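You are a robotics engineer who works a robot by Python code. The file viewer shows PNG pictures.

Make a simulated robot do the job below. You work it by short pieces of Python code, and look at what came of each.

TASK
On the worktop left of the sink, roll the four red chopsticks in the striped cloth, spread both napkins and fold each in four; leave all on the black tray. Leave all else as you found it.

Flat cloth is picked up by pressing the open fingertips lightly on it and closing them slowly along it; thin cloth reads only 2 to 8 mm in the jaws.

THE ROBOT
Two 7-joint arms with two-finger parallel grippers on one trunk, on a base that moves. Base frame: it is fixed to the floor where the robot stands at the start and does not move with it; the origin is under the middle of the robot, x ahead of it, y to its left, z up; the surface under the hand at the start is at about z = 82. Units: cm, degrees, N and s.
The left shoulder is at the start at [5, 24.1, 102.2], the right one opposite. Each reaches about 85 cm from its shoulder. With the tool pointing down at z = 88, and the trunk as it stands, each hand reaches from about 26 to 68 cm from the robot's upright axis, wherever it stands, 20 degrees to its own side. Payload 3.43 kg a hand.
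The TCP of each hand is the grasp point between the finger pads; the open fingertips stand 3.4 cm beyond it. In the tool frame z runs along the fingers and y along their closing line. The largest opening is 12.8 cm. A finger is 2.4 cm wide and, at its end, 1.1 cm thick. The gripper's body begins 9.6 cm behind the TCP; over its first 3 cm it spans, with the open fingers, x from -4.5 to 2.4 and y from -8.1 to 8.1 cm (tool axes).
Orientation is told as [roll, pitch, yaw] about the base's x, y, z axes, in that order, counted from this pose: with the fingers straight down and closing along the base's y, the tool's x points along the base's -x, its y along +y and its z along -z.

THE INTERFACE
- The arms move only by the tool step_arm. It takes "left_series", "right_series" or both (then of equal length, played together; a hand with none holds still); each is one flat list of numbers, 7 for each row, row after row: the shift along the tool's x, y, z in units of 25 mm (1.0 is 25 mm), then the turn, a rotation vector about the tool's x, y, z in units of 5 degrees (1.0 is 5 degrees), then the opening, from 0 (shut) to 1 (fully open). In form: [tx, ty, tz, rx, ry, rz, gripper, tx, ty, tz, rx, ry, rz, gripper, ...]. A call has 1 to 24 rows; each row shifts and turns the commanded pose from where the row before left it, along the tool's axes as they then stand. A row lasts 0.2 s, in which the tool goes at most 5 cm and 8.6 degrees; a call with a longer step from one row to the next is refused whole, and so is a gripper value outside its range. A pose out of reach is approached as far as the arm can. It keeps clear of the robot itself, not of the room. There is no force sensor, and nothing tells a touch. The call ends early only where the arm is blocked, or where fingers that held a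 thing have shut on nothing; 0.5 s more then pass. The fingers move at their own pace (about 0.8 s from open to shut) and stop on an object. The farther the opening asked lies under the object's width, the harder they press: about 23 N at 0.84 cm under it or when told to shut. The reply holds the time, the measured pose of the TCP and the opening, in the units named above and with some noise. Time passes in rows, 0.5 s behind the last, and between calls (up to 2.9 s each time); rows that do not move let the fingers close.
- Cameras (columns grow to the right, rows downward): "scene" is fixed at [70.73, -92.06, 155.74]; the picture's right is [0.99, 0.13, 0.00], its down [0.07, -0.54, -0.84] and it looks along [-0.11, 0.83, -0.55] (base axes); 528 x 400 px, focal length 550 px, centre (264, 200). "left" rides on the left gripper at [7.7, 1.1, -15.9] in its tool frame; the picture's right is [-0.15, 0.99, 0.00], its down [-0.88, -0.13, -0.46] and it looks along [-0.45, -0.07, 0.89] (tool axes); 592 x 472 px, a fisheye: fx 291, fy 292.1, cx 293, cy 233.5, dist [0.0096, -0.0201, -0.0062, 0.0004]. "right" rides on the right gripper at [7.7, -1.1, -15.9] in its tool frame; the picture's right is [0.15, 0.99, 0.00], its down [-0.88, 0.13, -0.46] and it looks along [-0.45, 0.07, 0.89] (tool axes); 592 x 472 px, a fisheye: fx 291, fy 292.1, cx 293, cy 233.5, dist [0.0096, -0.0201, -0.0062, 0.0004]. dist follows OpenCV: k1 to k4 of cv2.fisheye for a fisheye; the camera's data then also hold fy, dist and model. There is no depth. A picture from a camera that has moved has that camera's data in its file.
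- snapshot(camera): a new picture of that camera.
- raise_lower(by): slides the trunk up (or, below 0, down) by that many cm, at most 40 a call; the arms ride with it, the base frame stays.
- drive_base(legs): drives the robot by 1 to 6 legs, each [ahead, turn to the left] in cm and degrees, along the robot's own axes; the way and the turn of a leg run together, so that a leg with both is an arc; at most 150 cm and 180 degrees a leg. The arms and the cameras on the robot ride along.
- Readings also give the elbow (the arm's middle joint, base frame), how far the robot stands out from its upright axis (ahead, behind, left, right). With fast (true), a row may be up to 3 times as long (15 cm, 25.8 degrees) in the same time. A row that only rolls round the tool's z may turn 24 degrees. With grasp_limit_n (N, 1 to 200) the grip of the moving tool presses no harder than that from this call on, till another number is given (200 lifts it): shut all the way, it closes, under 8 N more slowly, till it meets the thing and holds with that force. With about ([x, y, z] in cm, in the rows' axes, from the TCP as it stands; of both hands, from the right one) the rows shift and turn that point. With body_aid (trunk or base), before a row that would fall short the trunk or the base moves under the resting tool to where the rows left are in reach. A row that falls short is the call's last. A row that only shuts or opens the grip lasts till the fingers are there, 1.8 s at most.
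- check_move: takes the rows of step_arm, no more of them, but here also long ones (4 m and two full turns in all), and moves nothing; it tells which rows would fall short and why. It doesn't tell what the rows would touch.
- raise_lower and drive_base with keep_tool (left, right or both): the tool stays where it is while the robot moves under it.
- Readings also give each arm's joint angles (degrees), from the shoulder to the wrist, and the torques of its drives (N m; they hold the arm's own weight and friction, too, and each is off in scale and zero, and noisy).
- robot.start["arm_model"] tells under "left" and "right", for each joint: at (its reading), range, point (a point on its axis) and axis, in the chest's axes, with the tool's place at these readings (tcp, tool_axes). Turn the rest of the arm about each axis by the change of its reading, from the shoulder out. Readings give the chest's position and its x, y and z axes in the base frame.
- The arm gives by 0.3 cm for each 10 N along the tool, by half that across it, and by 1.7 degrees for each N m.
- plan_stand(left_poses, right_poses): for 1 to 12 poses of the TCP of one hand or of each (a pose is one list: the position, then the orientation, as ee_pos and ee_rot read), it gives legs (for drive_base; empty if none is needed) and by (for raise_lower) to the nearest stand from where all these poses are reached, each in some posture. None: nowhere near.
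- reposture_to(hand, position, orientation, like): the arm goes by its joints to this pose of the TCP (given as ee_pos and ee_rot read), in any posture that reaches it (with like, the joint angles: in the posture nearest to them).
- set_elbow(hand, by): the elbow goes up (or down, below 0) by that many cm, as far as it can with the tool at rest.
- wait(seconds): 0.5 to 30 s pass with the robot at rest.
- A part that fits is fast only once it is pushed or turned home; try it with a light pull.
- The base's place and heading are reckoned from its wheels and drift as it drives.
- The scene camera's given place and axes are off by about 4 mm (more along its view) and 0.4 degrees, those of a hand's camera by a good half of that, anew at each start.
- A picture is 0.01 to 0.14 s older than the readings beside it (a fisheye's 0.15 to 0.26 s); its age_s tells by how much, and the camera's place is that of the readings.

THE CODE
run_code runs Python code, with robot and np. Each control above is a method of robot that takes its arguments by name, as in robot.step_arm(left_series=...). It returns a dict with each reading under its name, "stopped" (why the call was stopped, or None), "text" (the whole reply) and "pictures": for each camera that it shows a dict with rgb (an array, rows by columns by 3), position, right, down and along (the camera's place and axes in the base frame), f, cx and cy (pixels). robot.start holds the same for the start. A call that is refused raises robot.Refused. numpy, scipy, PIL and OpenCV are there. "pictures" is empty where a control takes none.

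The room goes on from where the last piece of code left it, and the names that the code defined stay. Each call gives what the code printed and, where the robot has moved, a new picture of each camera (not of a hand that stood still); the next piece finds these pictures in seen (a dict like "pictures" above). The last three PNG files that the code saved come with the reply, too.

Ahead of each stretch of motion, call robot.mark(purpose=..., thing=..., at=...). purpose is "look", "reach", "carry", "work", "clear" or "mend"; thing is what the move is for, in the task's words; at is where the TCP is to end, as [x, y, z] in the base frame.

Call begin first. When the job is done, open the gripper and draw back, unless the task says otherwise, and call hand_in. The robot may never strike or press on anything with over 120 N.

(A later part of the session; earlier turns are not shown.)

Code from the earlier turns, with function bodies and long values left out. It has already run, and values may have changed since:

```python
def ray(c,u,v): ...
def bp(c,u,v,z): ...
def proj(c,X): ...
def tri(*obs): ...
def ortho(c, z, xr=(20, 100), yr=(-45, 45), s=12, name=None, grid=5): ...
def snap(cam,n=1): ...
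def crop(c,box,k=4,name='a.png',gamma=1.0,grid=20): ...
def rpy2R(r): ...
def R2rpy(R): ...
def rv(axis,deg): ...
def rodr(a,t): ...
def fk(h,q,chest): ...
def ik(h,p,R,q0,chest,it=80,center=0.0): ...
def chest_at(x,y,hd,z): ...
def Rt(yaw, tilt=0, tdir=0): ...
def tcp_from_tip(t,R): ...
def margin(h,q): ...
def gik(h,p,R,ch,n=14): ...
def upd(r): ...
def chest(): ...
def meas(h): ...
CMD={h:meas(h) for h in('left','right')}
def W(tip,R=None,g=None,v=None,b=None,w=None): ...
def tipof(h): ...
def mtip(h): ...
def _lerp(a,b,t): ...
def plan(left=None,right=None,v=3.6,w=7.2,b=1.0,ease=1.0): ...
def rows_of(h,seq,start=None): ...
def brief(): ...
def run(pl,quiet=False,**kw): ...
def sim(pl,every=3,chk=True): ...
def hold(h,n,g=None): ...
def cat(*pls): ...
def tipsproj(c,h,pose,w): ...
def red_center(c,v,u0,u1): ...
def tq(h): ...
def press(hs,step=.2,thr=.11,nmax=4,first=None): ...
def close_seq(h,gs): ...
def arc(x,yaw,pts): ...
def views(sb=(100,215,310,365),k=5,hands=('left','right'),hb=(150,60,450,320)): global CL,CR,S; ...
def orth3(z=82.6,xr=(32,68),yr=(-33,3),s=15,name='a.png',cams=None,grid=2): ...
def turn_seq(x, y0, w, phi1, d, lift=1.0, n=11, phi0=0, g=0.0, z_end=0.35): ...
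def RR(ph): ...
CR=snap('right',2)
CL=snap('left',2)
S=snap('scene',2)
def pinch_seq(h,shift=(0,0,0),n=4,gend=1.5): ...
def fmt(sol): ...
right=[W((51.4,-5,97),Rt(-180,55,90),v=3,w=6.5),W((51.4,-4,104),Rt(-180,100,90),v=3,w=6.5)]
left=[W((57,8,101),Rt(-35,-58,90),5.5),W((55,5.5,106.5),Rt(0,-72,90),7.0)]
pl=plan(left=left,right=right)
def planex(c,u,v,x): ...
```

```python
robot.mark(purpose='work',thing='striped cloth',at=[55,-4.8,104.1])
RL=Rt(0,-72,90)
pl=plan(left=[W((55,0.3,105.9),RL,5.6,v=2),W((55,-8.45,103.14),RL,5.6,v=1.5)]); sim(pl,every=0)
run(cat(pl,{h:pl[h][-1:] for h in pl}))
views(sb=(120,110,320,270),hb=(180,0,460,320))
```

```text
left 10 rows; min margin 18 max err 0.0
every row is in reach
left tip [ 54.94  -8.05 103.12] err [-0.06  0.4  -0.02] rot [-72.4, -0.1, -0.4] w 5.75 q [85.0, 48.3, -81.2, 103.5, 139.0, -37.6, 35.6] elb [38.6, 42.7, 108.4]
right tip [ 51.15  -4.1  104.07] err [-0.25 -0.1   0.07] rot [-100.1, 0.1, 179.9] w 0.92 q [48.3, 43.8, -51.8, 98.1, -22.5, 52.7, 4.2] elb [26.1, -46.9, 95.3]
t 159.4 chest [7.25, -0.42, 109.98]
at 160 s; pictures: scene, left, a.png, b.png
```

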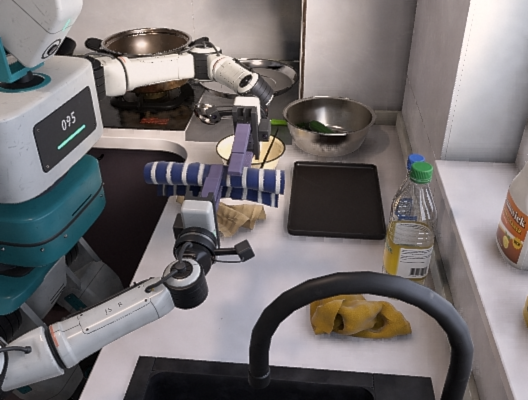

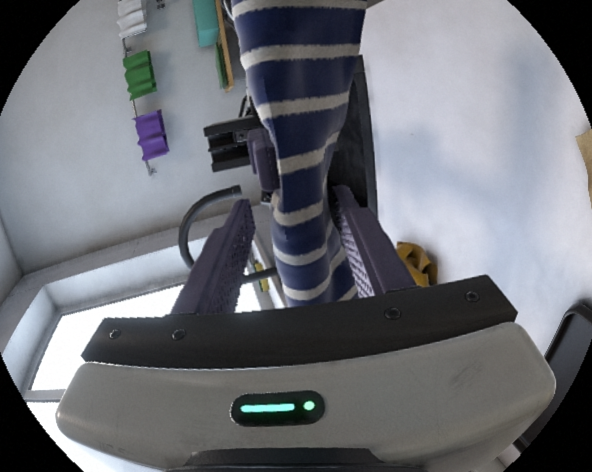

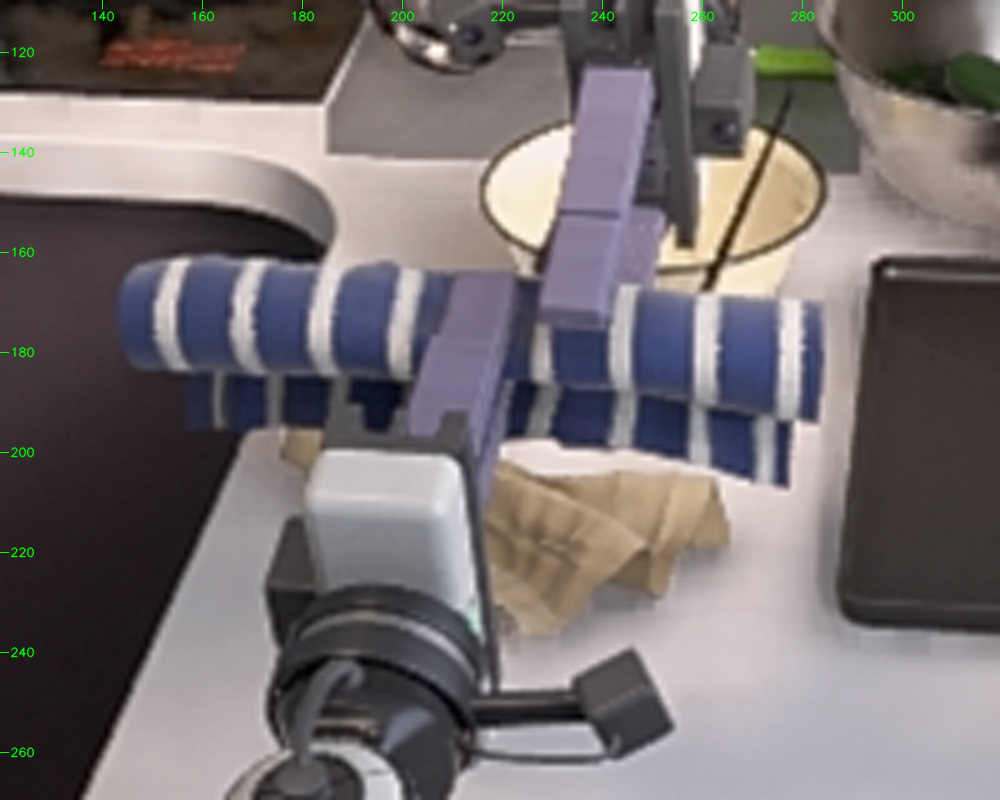

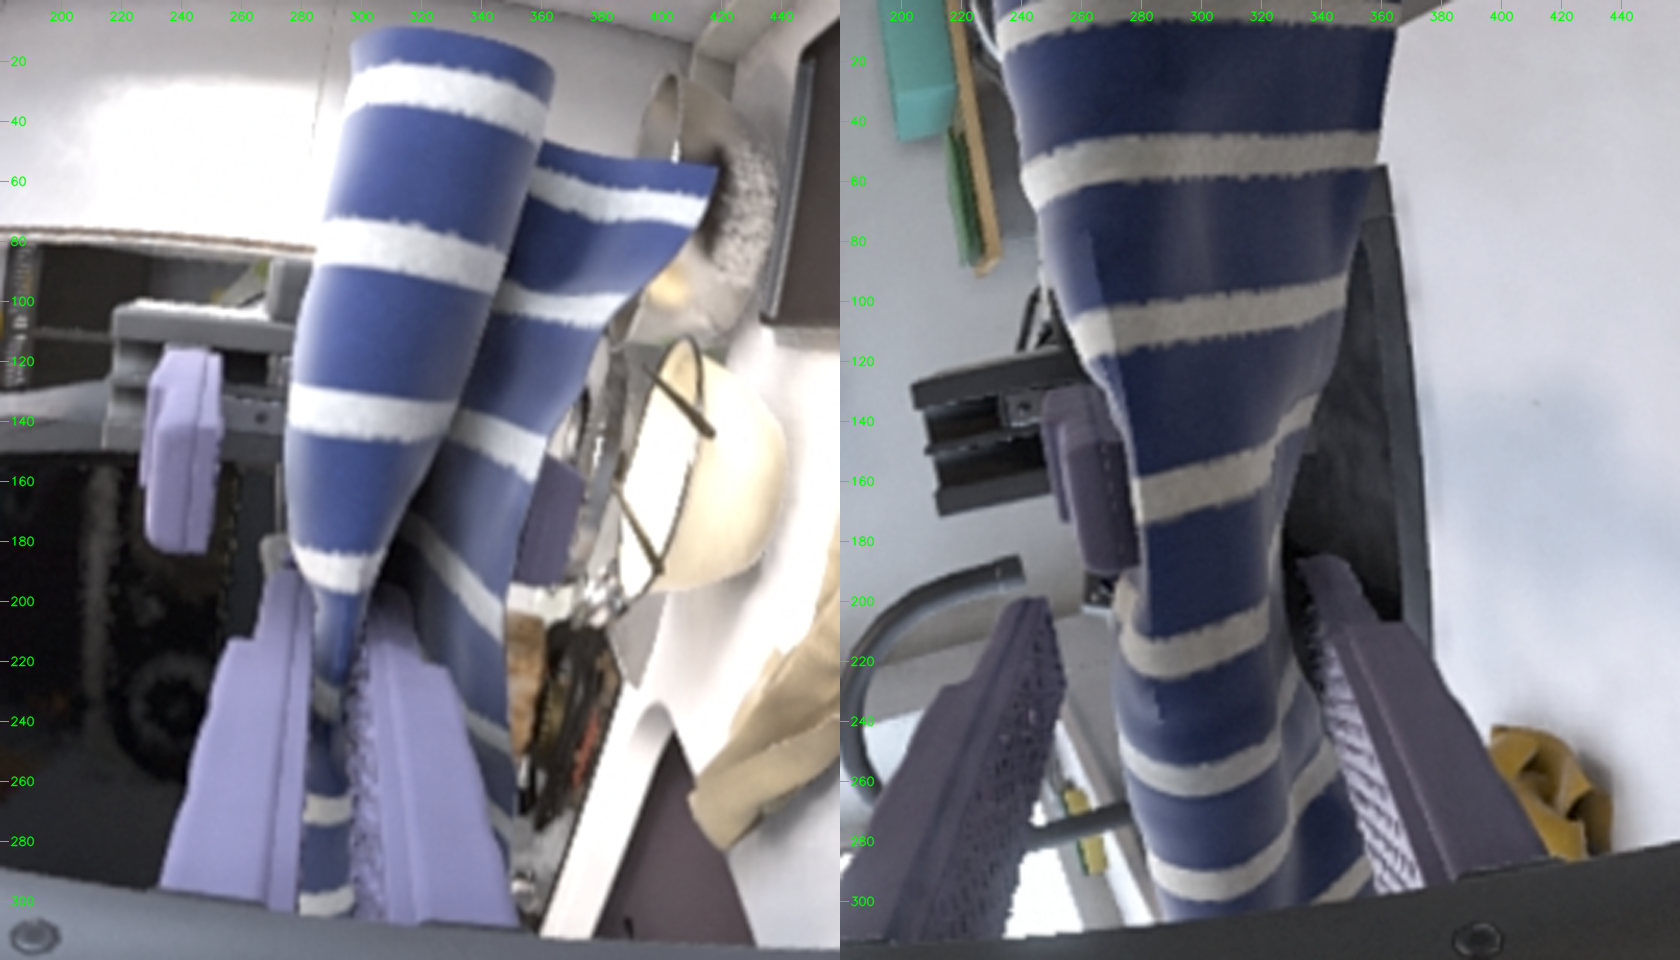

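```python
run({'left':close_seq('left',(4.7,3.8,3.0,2.3,0.0))},grasp_limit_n=12)
views(sb=(120,110,320,270),hb=(180,0,460,320))
```

```text
left tip [ 54.96  -8.   103.08] err [-0.04  0.45 -0.06] rot [-72.5, -0.2, 0.0] w 1.02 q [84.9, 48.6, -81.2, 104.0, 138.8, -37.0, 35.8] elb [38.5, 42.8, 108.3]
right tip [ 51.12  -4.11 104.17] err [-0.28 -0.11  0.17] rot [-100.5, 0.3, -180.0] w 0.95 q [48.0, 43.6, -51.6, 98.1, -22.2, 52.8, 3.9] elb [26.1, -46.9, 95.2]
t 162.8 chest [7.26, -0.42, 109.98]
at 163 s; pictures: scene, left, a.png, b.png
```

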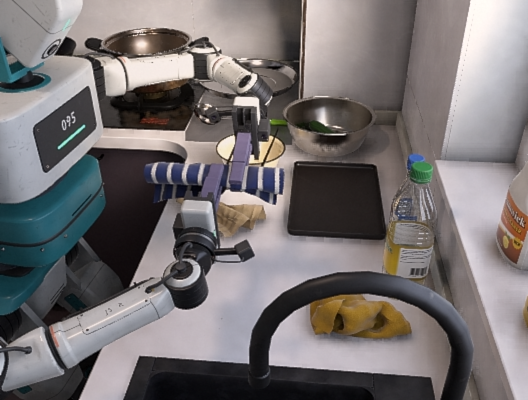

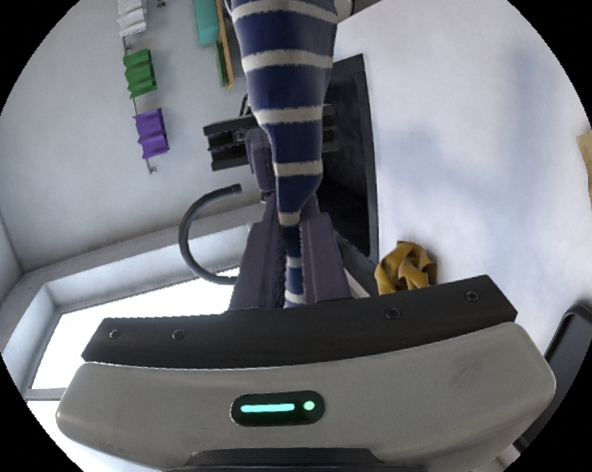

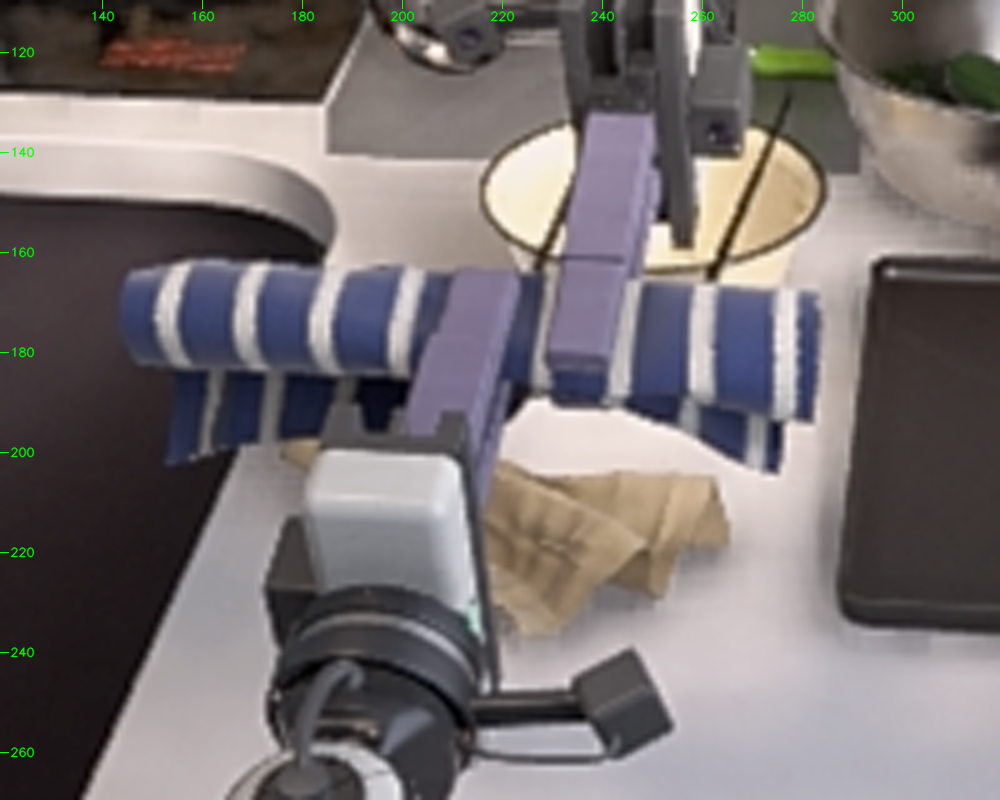

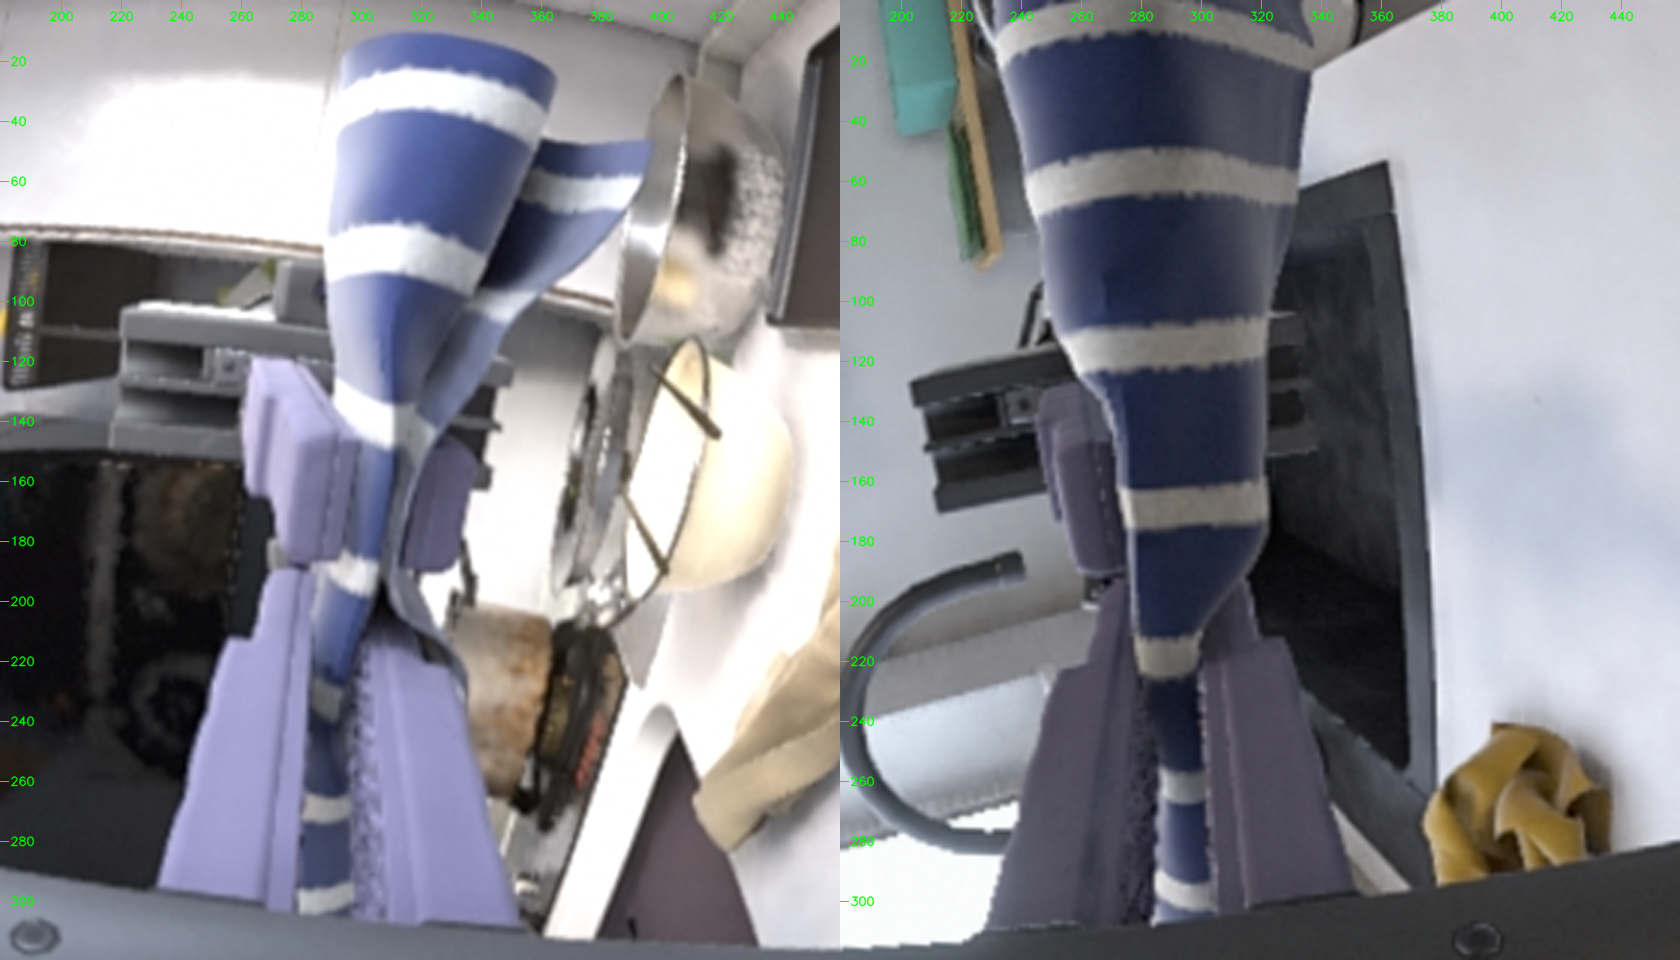

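```python
robot.mark(purpose='clear',thing='striped cloth',at=[51.4,-15,102])
t=tipof('right');Rr=CMD['right'][1]
run({'right':[(t,Rr,3.0)]},quiet=True)
pl=plan(right=[W(t-9*Rr[:,2],v=2)]); run(cat(pl,{h:pl[h][-1:] for h in pl}))
views(sb=(120,110,320,270),hb=(180,0,460,320))
```

```text
left tip [ 55.    -8.03 103.07] err [-0.    0.42 -0.07] rot [-72.5, -0.2, -0.1] w 0.95 q [84.9, 48.4, -81.2, 103.7, 138.8, -37.3, 35.7] elb [38.6, 42.7, 108.3]
right tip [ 51.15 -12.91 102.46] err [-0.25 -0.05  0.02] rot [-100.0, 0.3, -180.0] w 2.96 q [44.3, 51.2, -46.9, 91.4, -17.7, 66.7, 0.5] elb [22.9, -49.5, 96.2]
t 166.0 chest [7.26, -0.42, 109.98]
at 166 s; pictures: scene, right, a.png, b.png
```

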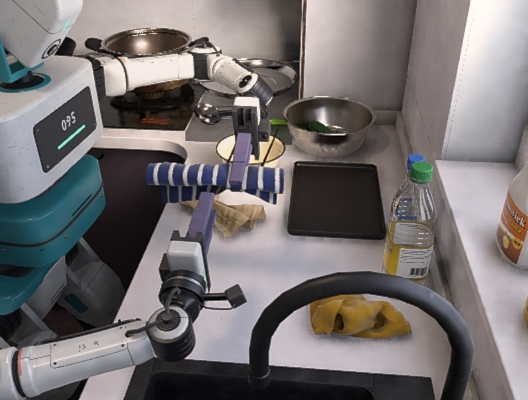

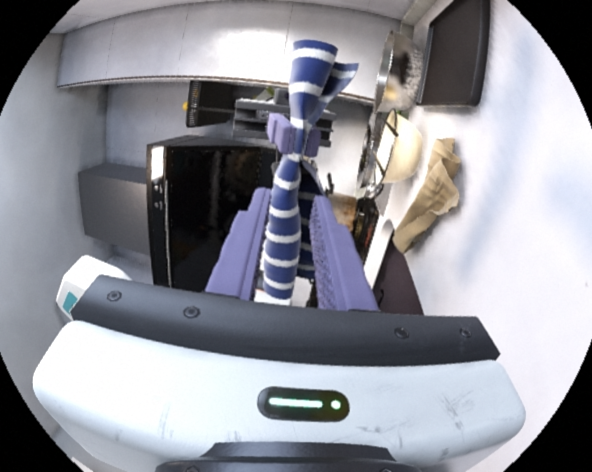

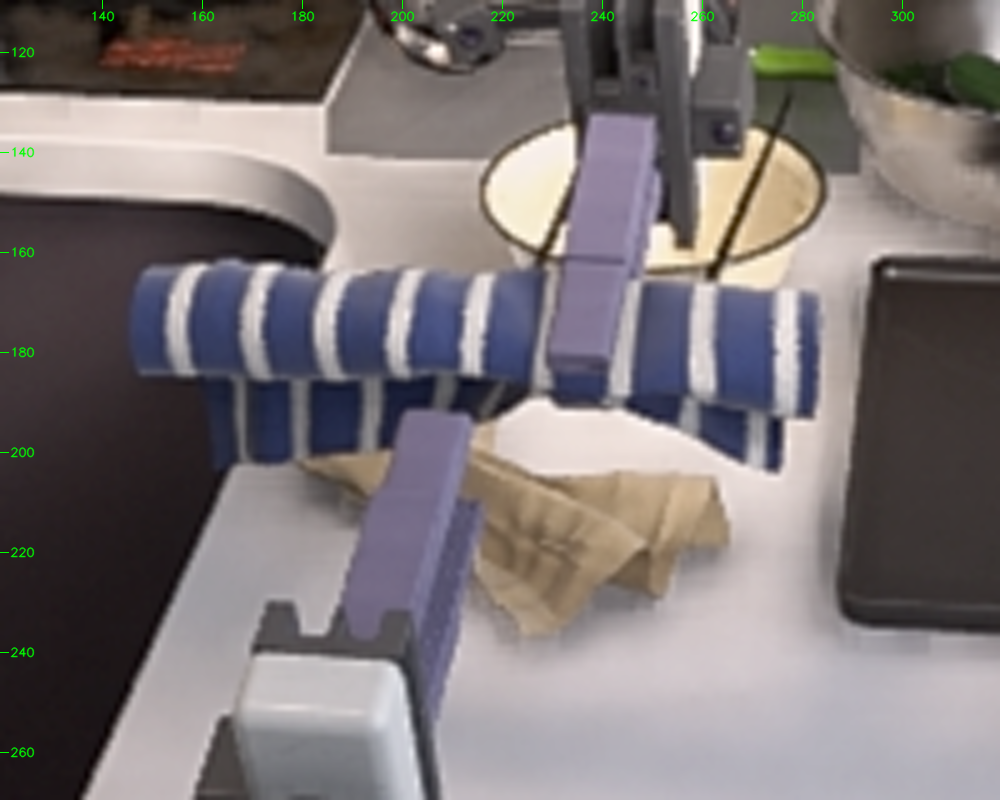

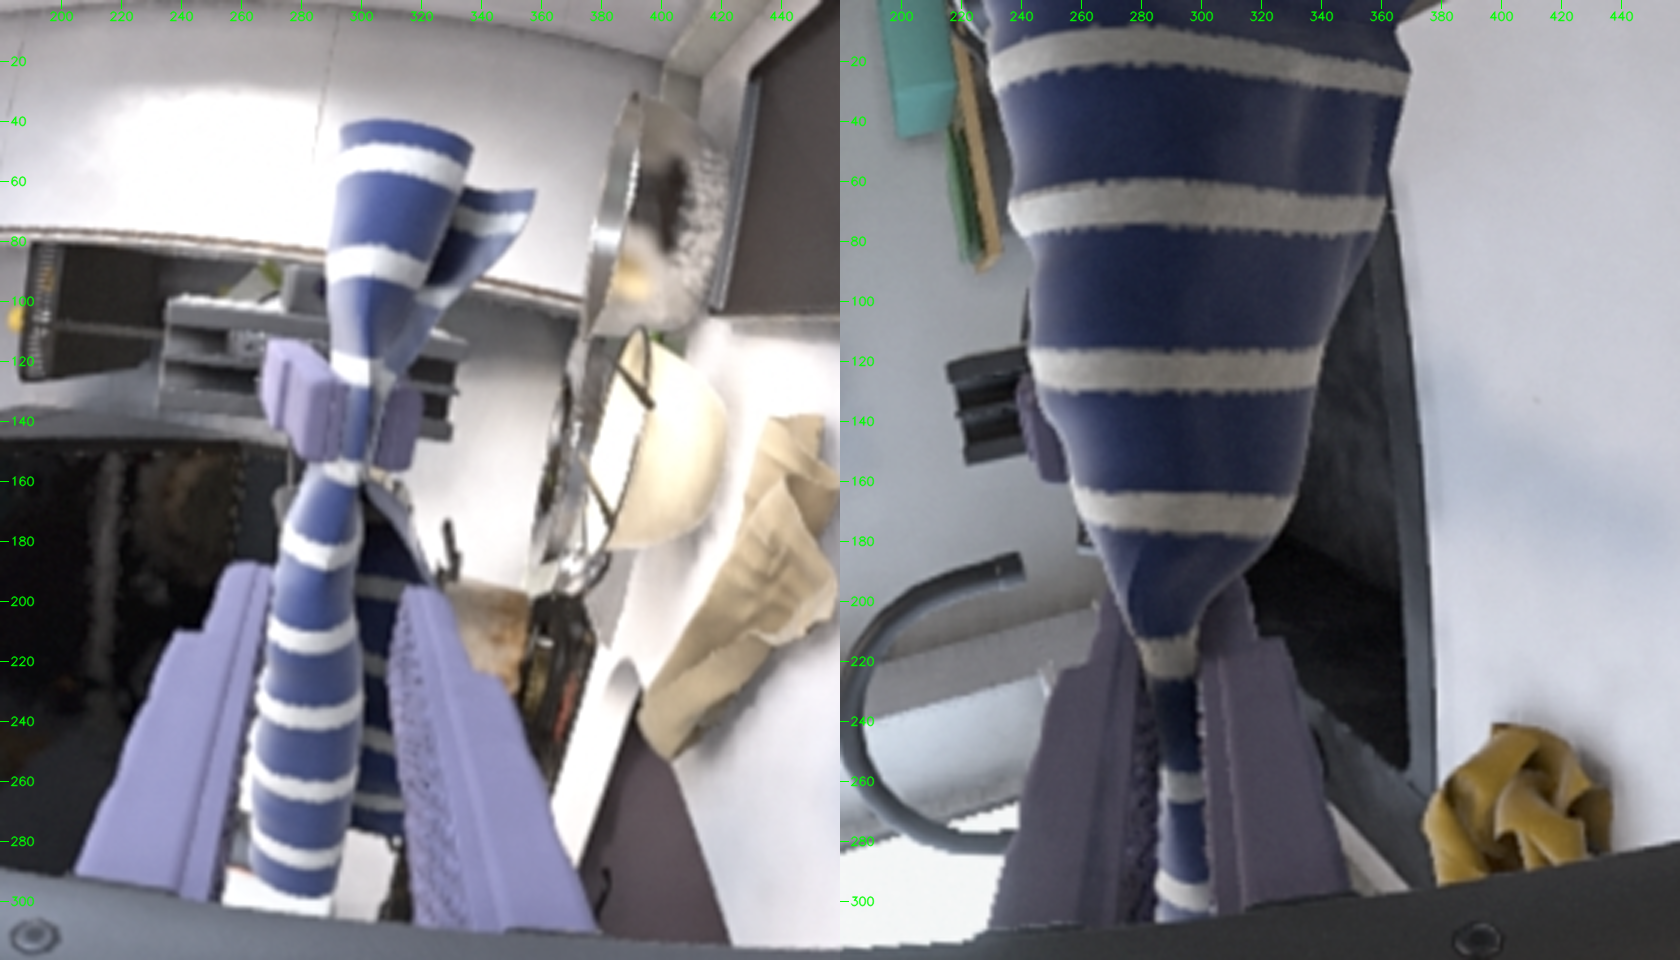

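```python
robot.mark(purpose='carry',thing='rolled striped cloth',at=[80,18.5,86.7])
def RLr(psi,ph): return rv([0,0,1],psi)@Rt(0,ph,90)
left=[W((58,-1,102),RLr(-15,-45),v=3,w=6.5),W((68,12,97),RLr(-60,-5),v=3,w=6.5),W((76.5,18.4,89.5),RLr(-88,20),v=3,w=6.5)]
right=[W((52,-17,102),Rt(-180,75,90)),W((58,-18,99),Rt(-180,38,60)),W((65,-17.5,96),Rt(-180,25,8))]
pl=plan(left=left,right=right); sim(pl,every=6)
```

```text
left 5 [ 58.7  -0.1 101.6] [ 90.  33. -67.  74. 120. -89.  33.] 0.0 elb [ 43.  36. 111.] wr [ 64.  17. 122.]
left 11 [65.2  8.3 98.4] [ 102.   20.  -84.   47.  109. -105.  -10.] 0.0 elb [ 44.  29. 116.] wr [ 70.  14. 124.]
left 17 [72.9 15.7 92.7] [102.  26. -94.  58.  92. -90. -38.] 0.0 elb [ 44.  32. 116.] wr [ 68.  15. 119.]
left 20 [76.5 18.4 89.5] [ 97.  33. -92.  67.  81. -78. -48.] 0.0 elb [ 43.  36. 113.] wr [ 67.  18. 115.]
left 21 rows; min margin 10 max err 0.0
right 5 [ 52.4 -17.1 101.8] [ 66.  58. -56.  91. -36.  73.  19.] 0.0 elb [ 24. -52. 104.] wr [ 52. -43. 110.]
right 11 [ 56.3 -17.7  99.9] [ 84.  56. -66.  98. -63.  71.  35.] 0.0 elb [ 26. -51. 109.] wr [ 50. -37. 118.]
right 17 [ 62.  -17.7  97.3] [ 99.  42. -82.  97. -89.  77.  51.] 0.0 elb [ 32. -46. 114.] wr [ 52. -25. 121.]
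right 20 [ 65.  -17.5  96. ] [104.  32. -90.  92. -96.  80.  55.] 0.0 elb [ 35. -42. 116.] wr [ 54. -19. 120.]
right 21 rows; min margin 35 max err 0.0
every row is in reach
at 166 s; pictures: scene
```

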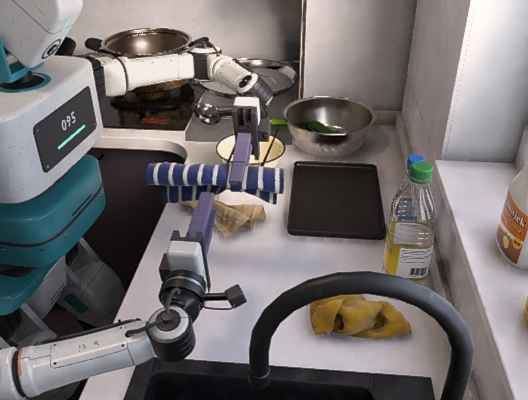

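```python
run(cat(pl,{h:pl[h][-1:] for h in pl}))
views(sb=(270,110,450,260),k=6,hb=(120,0,480,320))
```

```text
left tip [76.51 18.57 89.19] err [ 0.01  0.17 -0.31] rot [20.0, -0.4, -88.1] w 0.94 q [101.6, 32.8, -102.6, 66.9, 88.3, -72.8, -47.4] elb [42.6, 35.6, 115.1]
right tip [ 64.76 -17.54  96.12] err [-0.24 -0.04  0.12] rot [-3.9, 24.8, 179.2] w 2.96 q [96.4, 32.0, -79.9, 92.3, -102.2, 85.9, 54.4] elb [35.4, -42.2, 113.5]
t 170.9 chest [7.25, -0.42, 110.12]
at 171 s; pictures: scene, right, left, a.png
```

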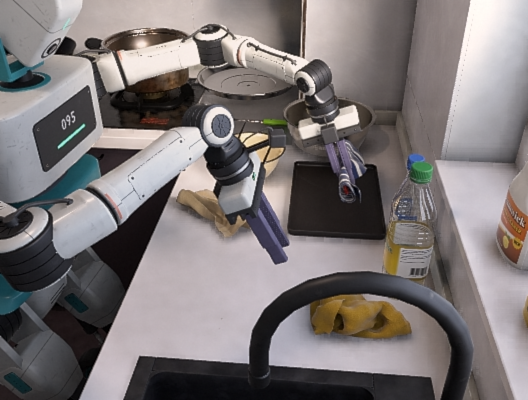

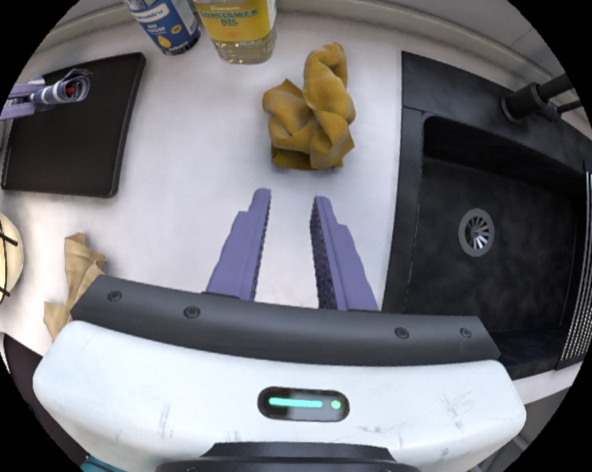

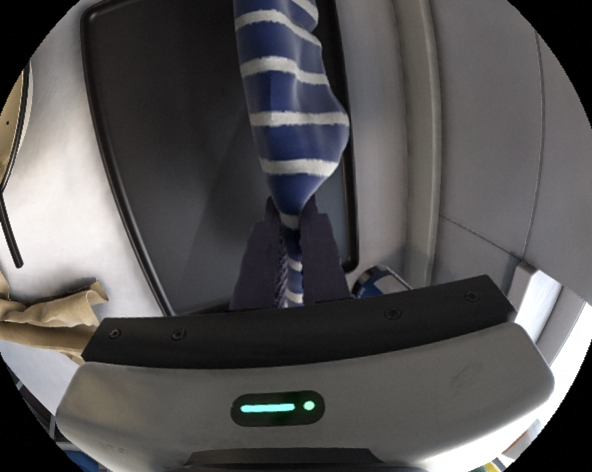

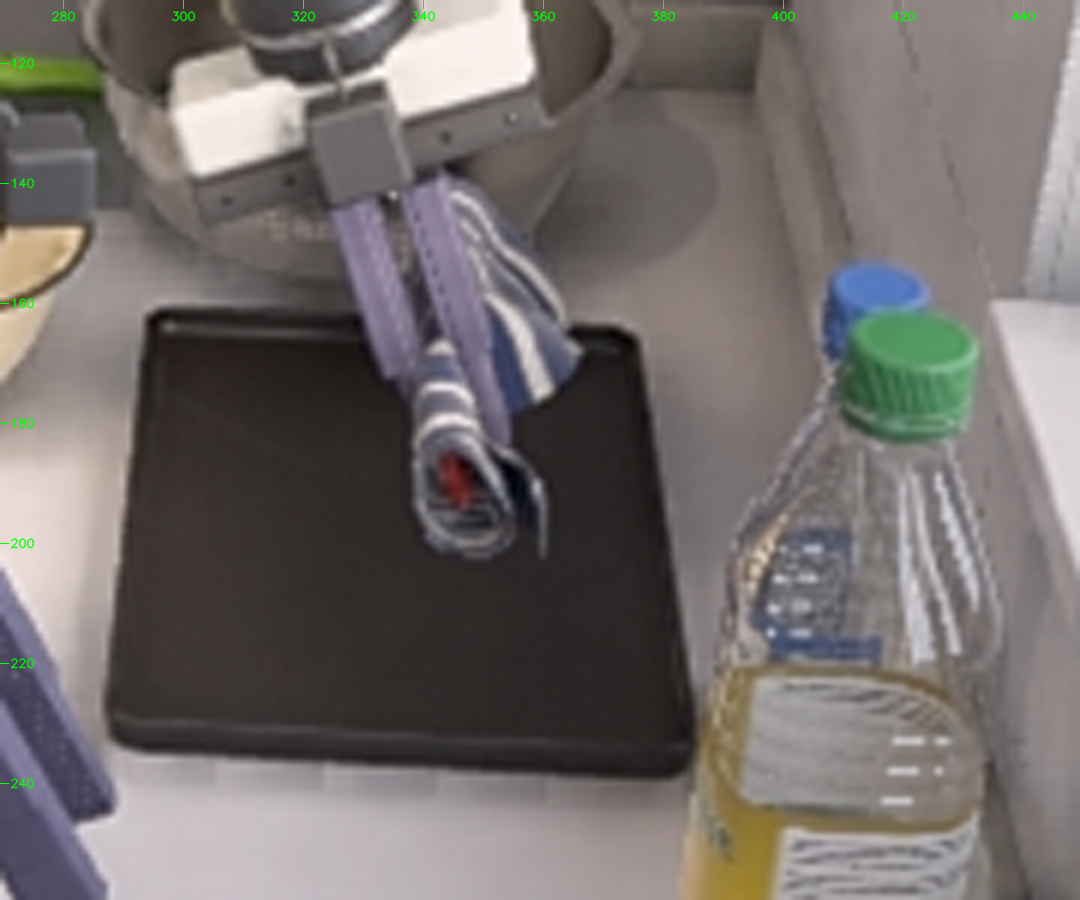

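```python
left=[W((68.6,18.2,88),RLr(-88,-13),v=2.2,w=5.5),W((69.6,18.2,84.6),RLr(-88,-11.5),v=1.5),W((72.5,18.3,83.6),RLr(-88,-5.5),v=1.2)]
pl=plan(left=left); sim(pl,every=4)
run(cat(pl,{h:pl[h][-1:] for h in pl}))
views(sb=(280,140,400,245),k=9,hb=(120,0,480,320),hands=('left',)); CR=snap('right',2); crop(CR,(0,40,160,210),5,'c.png',.7)
```

```text
left 3 [71.9 18.3 88.6] [ 97.  24. -94.  48.  95. -93. -59.] 0.0 elb [ 44.  31. 114.] wr [ 72.  18. 116.]
left 7 [69.2 18.2 85.9] [  92.   13.  -92.   24.   96. -103.  -71.] 0.0 elb [ 46.  25. 111.] wr [ 75.  18. 112.]
left 11 [72.5 18.3 83.6] [ 90.  12. -88.  21.  89. -96. -73.] 0.0 elb [ 46.  24. 110.] wr [ 75.  18. 110.]
left 12 rows; min margin 11 max err 0.0
every row is in reach
left tip [72.48 18.54 83.24] err [-0.02  0.24 -0.36] rot [-5.7, -0.5, -88.2] w 0.94 q [91.7, 11.7, -99.9, 20.8, 101.6, -93.4, -73.7] elb [45.6, 24.4, 110.7]
right tip [ 64.76 -17.53  96.11] err [-0.24 -0.03  0.11] rot [-3.9, 24.8, 179.2] w 2.96 q [96.2, 32.1, -79.9, 92.4, -102.3, 85.7, 54.4] elb [35.4, -42.3, 113.5]
t 173.8 chest [7.25, -0.39, 110.19]
at 174 s; pictures: scene, left, a.png, b.png, c.png
```

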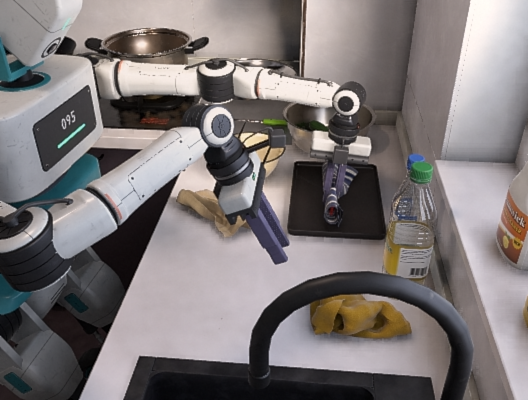

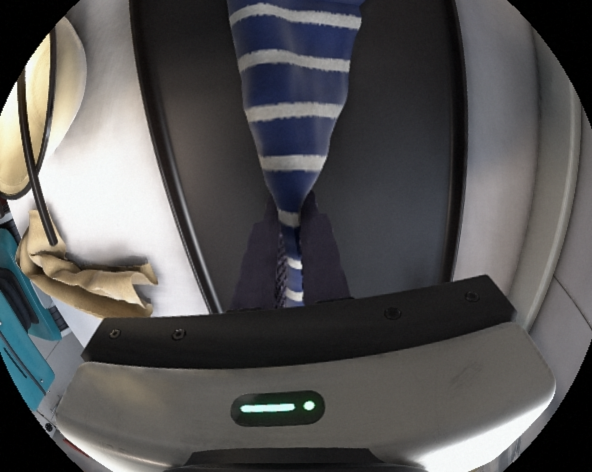

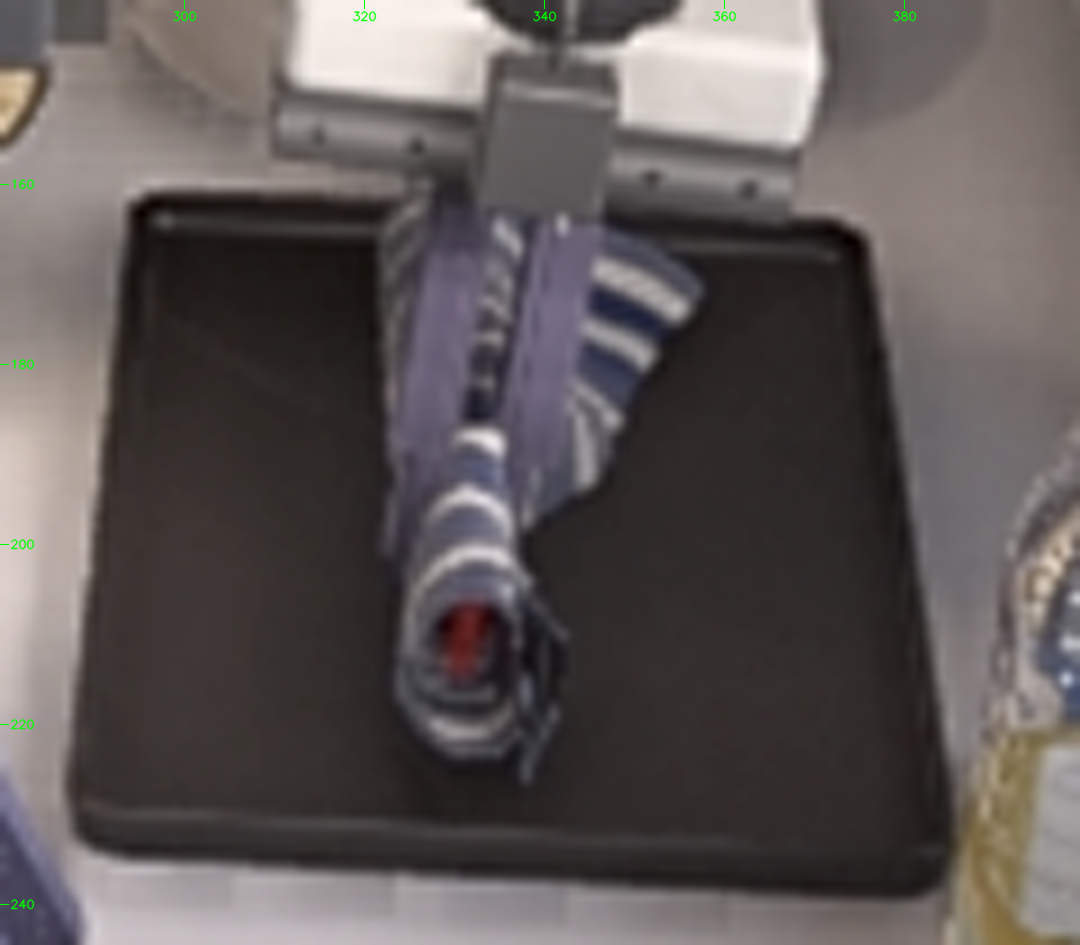

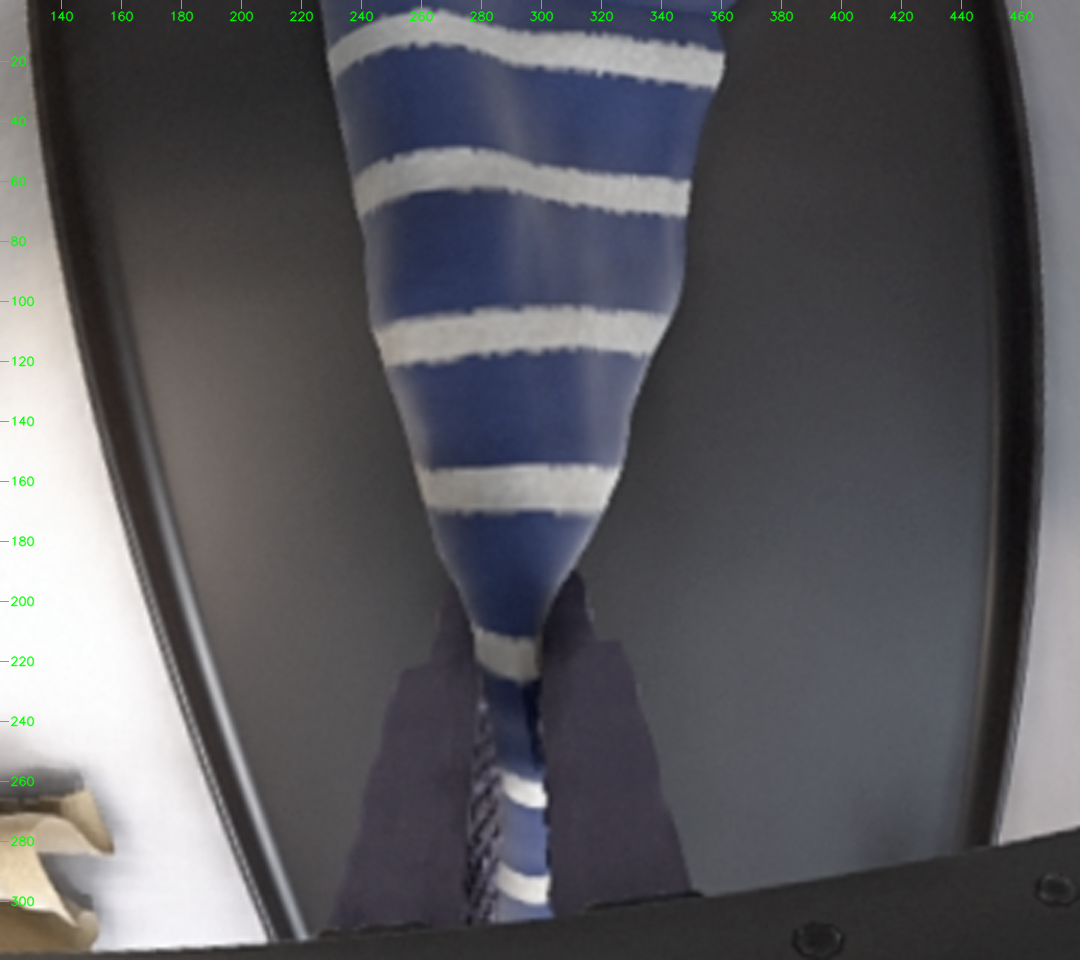

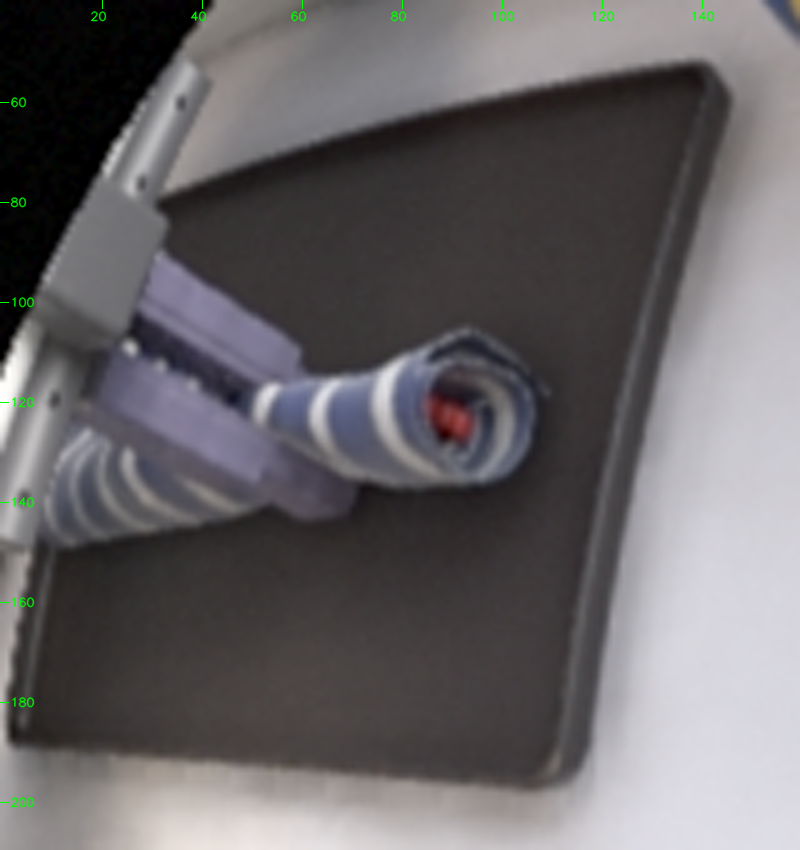

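```python
print(tri((S,357,171),(CL,366,0)), bp(S,357,171,82.6))
pl=plan(left=[W((78.8,18.5,83.55),RLr(-88,8.2),v=1.0)]); sim(pl,every=0)
run(cat(pl,{h:pl[h][-1:] for h in pl}))
views(sb=(280,140,400,245),k=9,hb=(120,0,480,320),hands=('left',)); CR=snap('right',2); crop(CR,(0,40,160,210),5,'c.png',.7)
```

```text
(array([78.33, 31.59, 85.5 ]), [np.float64(0.13544216663171071), np.float64(0.13544216663175312)]) [78.79 36.74 82.6 ]
left 8 rows; min margin 19 max err 0.0
every row is in reach
left tip [78.78 18.68 83.16] err [-0.02  0.18 -0.39] rot [8.1, -0.4, -88.3] w 0.94 q [91.5, 12.8, -99.0, 23.4, 96.4, -80.1, -72.1] elb [45.6, 25.0, 110.7]
right tip [ 64.77 -17.54  96.1 ] err [-0.23 -0.04  0.1 ] rot [-4.0, 24.8, 179.2] w 2.96 q [96.2, 32.1, -79.9, 92.4, -102.3, 85.7, 54.4] elb [35.4, -42.3, 113.5]
t 175.7 chest [7.25, -0.4, 110.19]
at 176 s; pictures: scene, left, a.png, b.png, c.png
```

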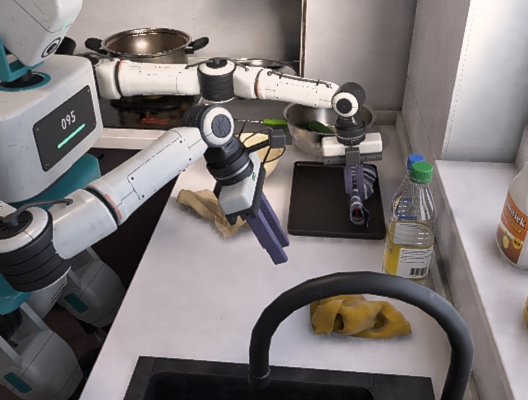

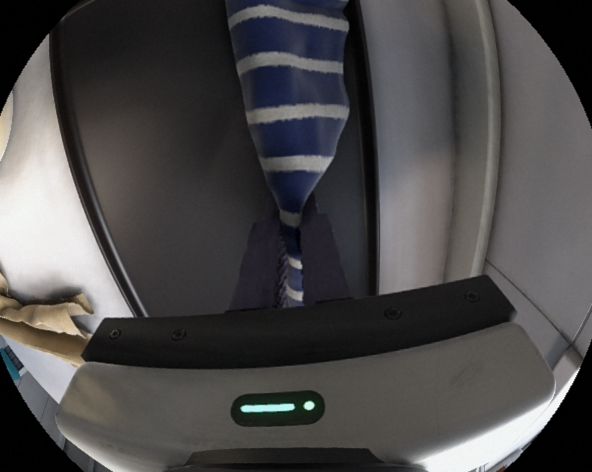

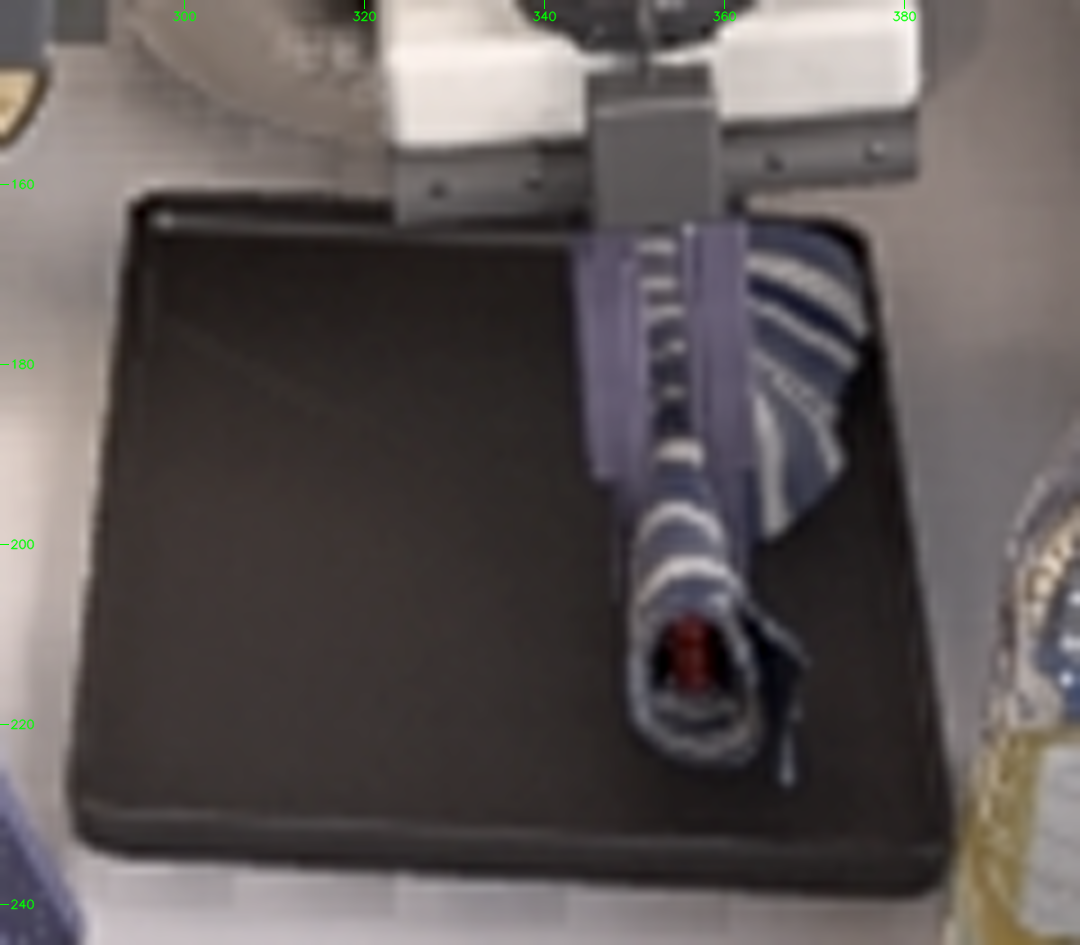

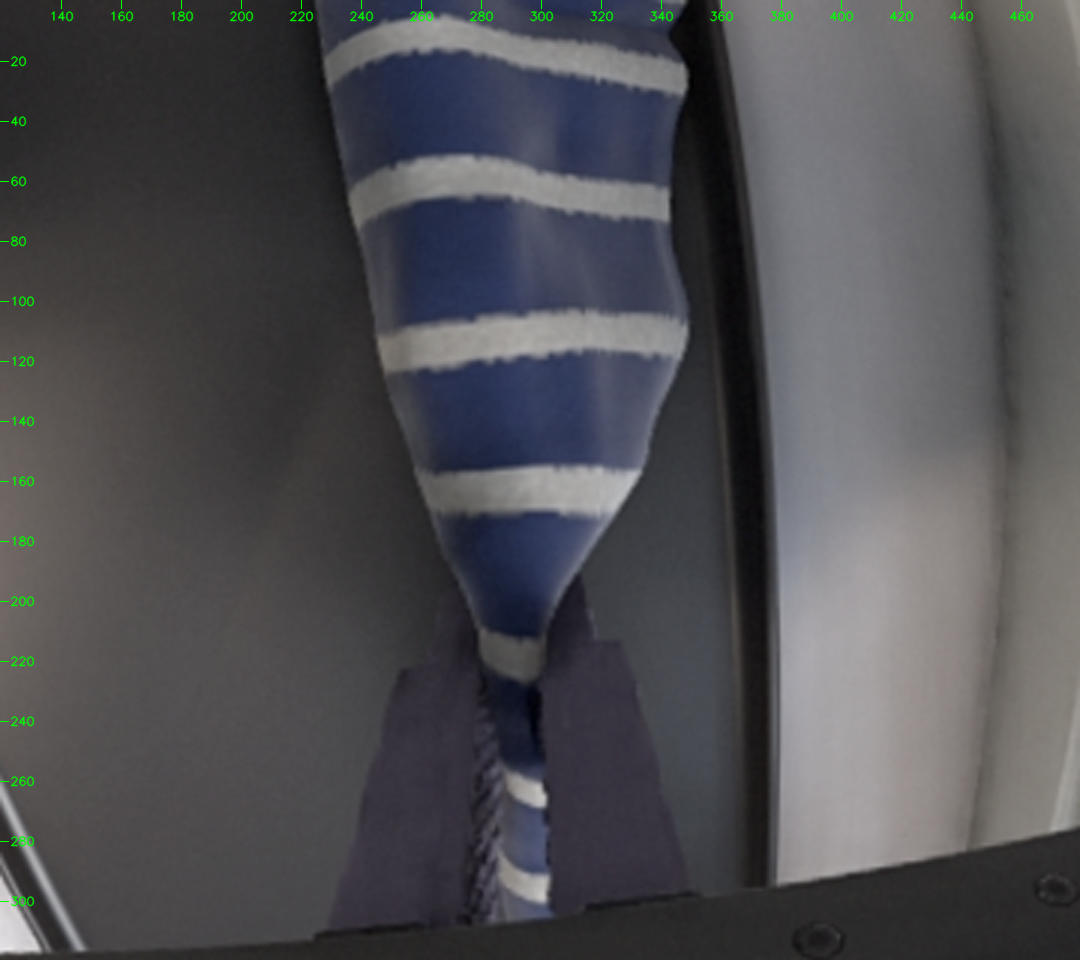

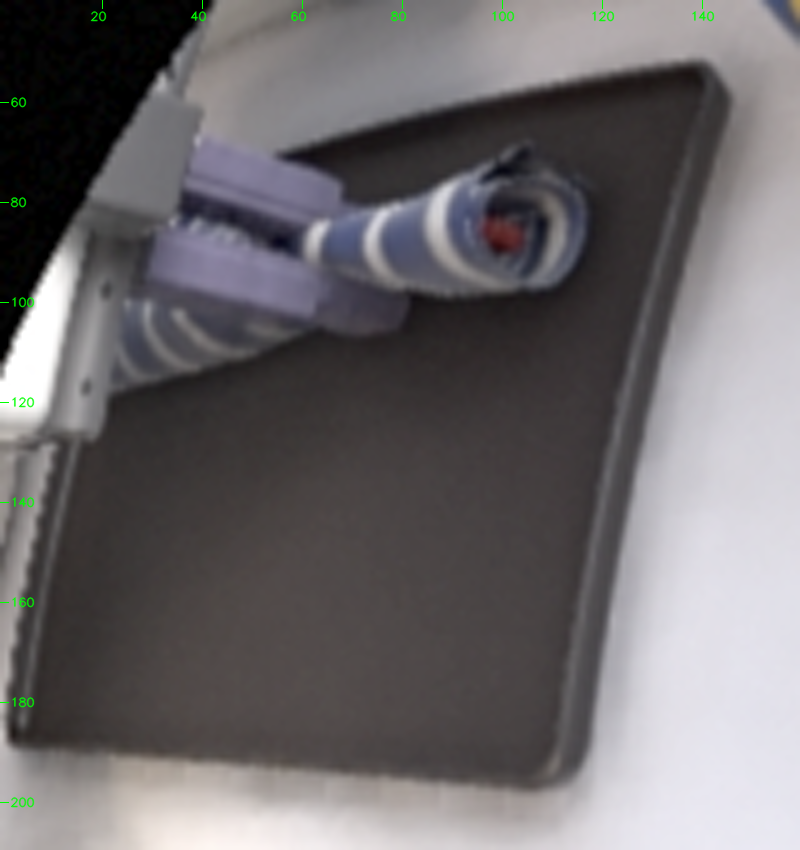

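```python
pl=plan(left=[W((81.0,18.4,83.6),RLr(-88.6,13.1),v=0.7)]); sim(pl,every=0)
run(cat(pl,{h:pl[h][-1:] for h in pl}))
views(sb=(280,140,400,245),k=9,hb=(120,0,480,320),hands=('left',)); CR=snap('right',2); crop(CR,(0,40,160,210),5,'c.png',.7)
```

```text
left 5 rows; min margin 21 max err 0.0
every row is in reach
left tip [81.02 18.57 83.26] err [ 0.02  0.17 -0.34] rot [13.1, -0.4, -88.6] w 0.94 q [91.2, 13.1, -98.8, 24.2, 94.4, -75.0, -71.5] elb [45.6, 25.2, 110.5]
right tip [ 64.76 -17.54  96.1 ] err [-0.24 -0.04  0.1 ] rot [-4.0, 24.8, 179.2] w 2.96 q [96.2, 32.1, -79.9, 92.4, -102.3, 85.7, 54.4] elb [35.4, -42.3, 113.5]
t 177.1 chest [7.25, -0.4, 110.19]
at 177 s; pictures: scene, left, a.png, b.png, c.png
```

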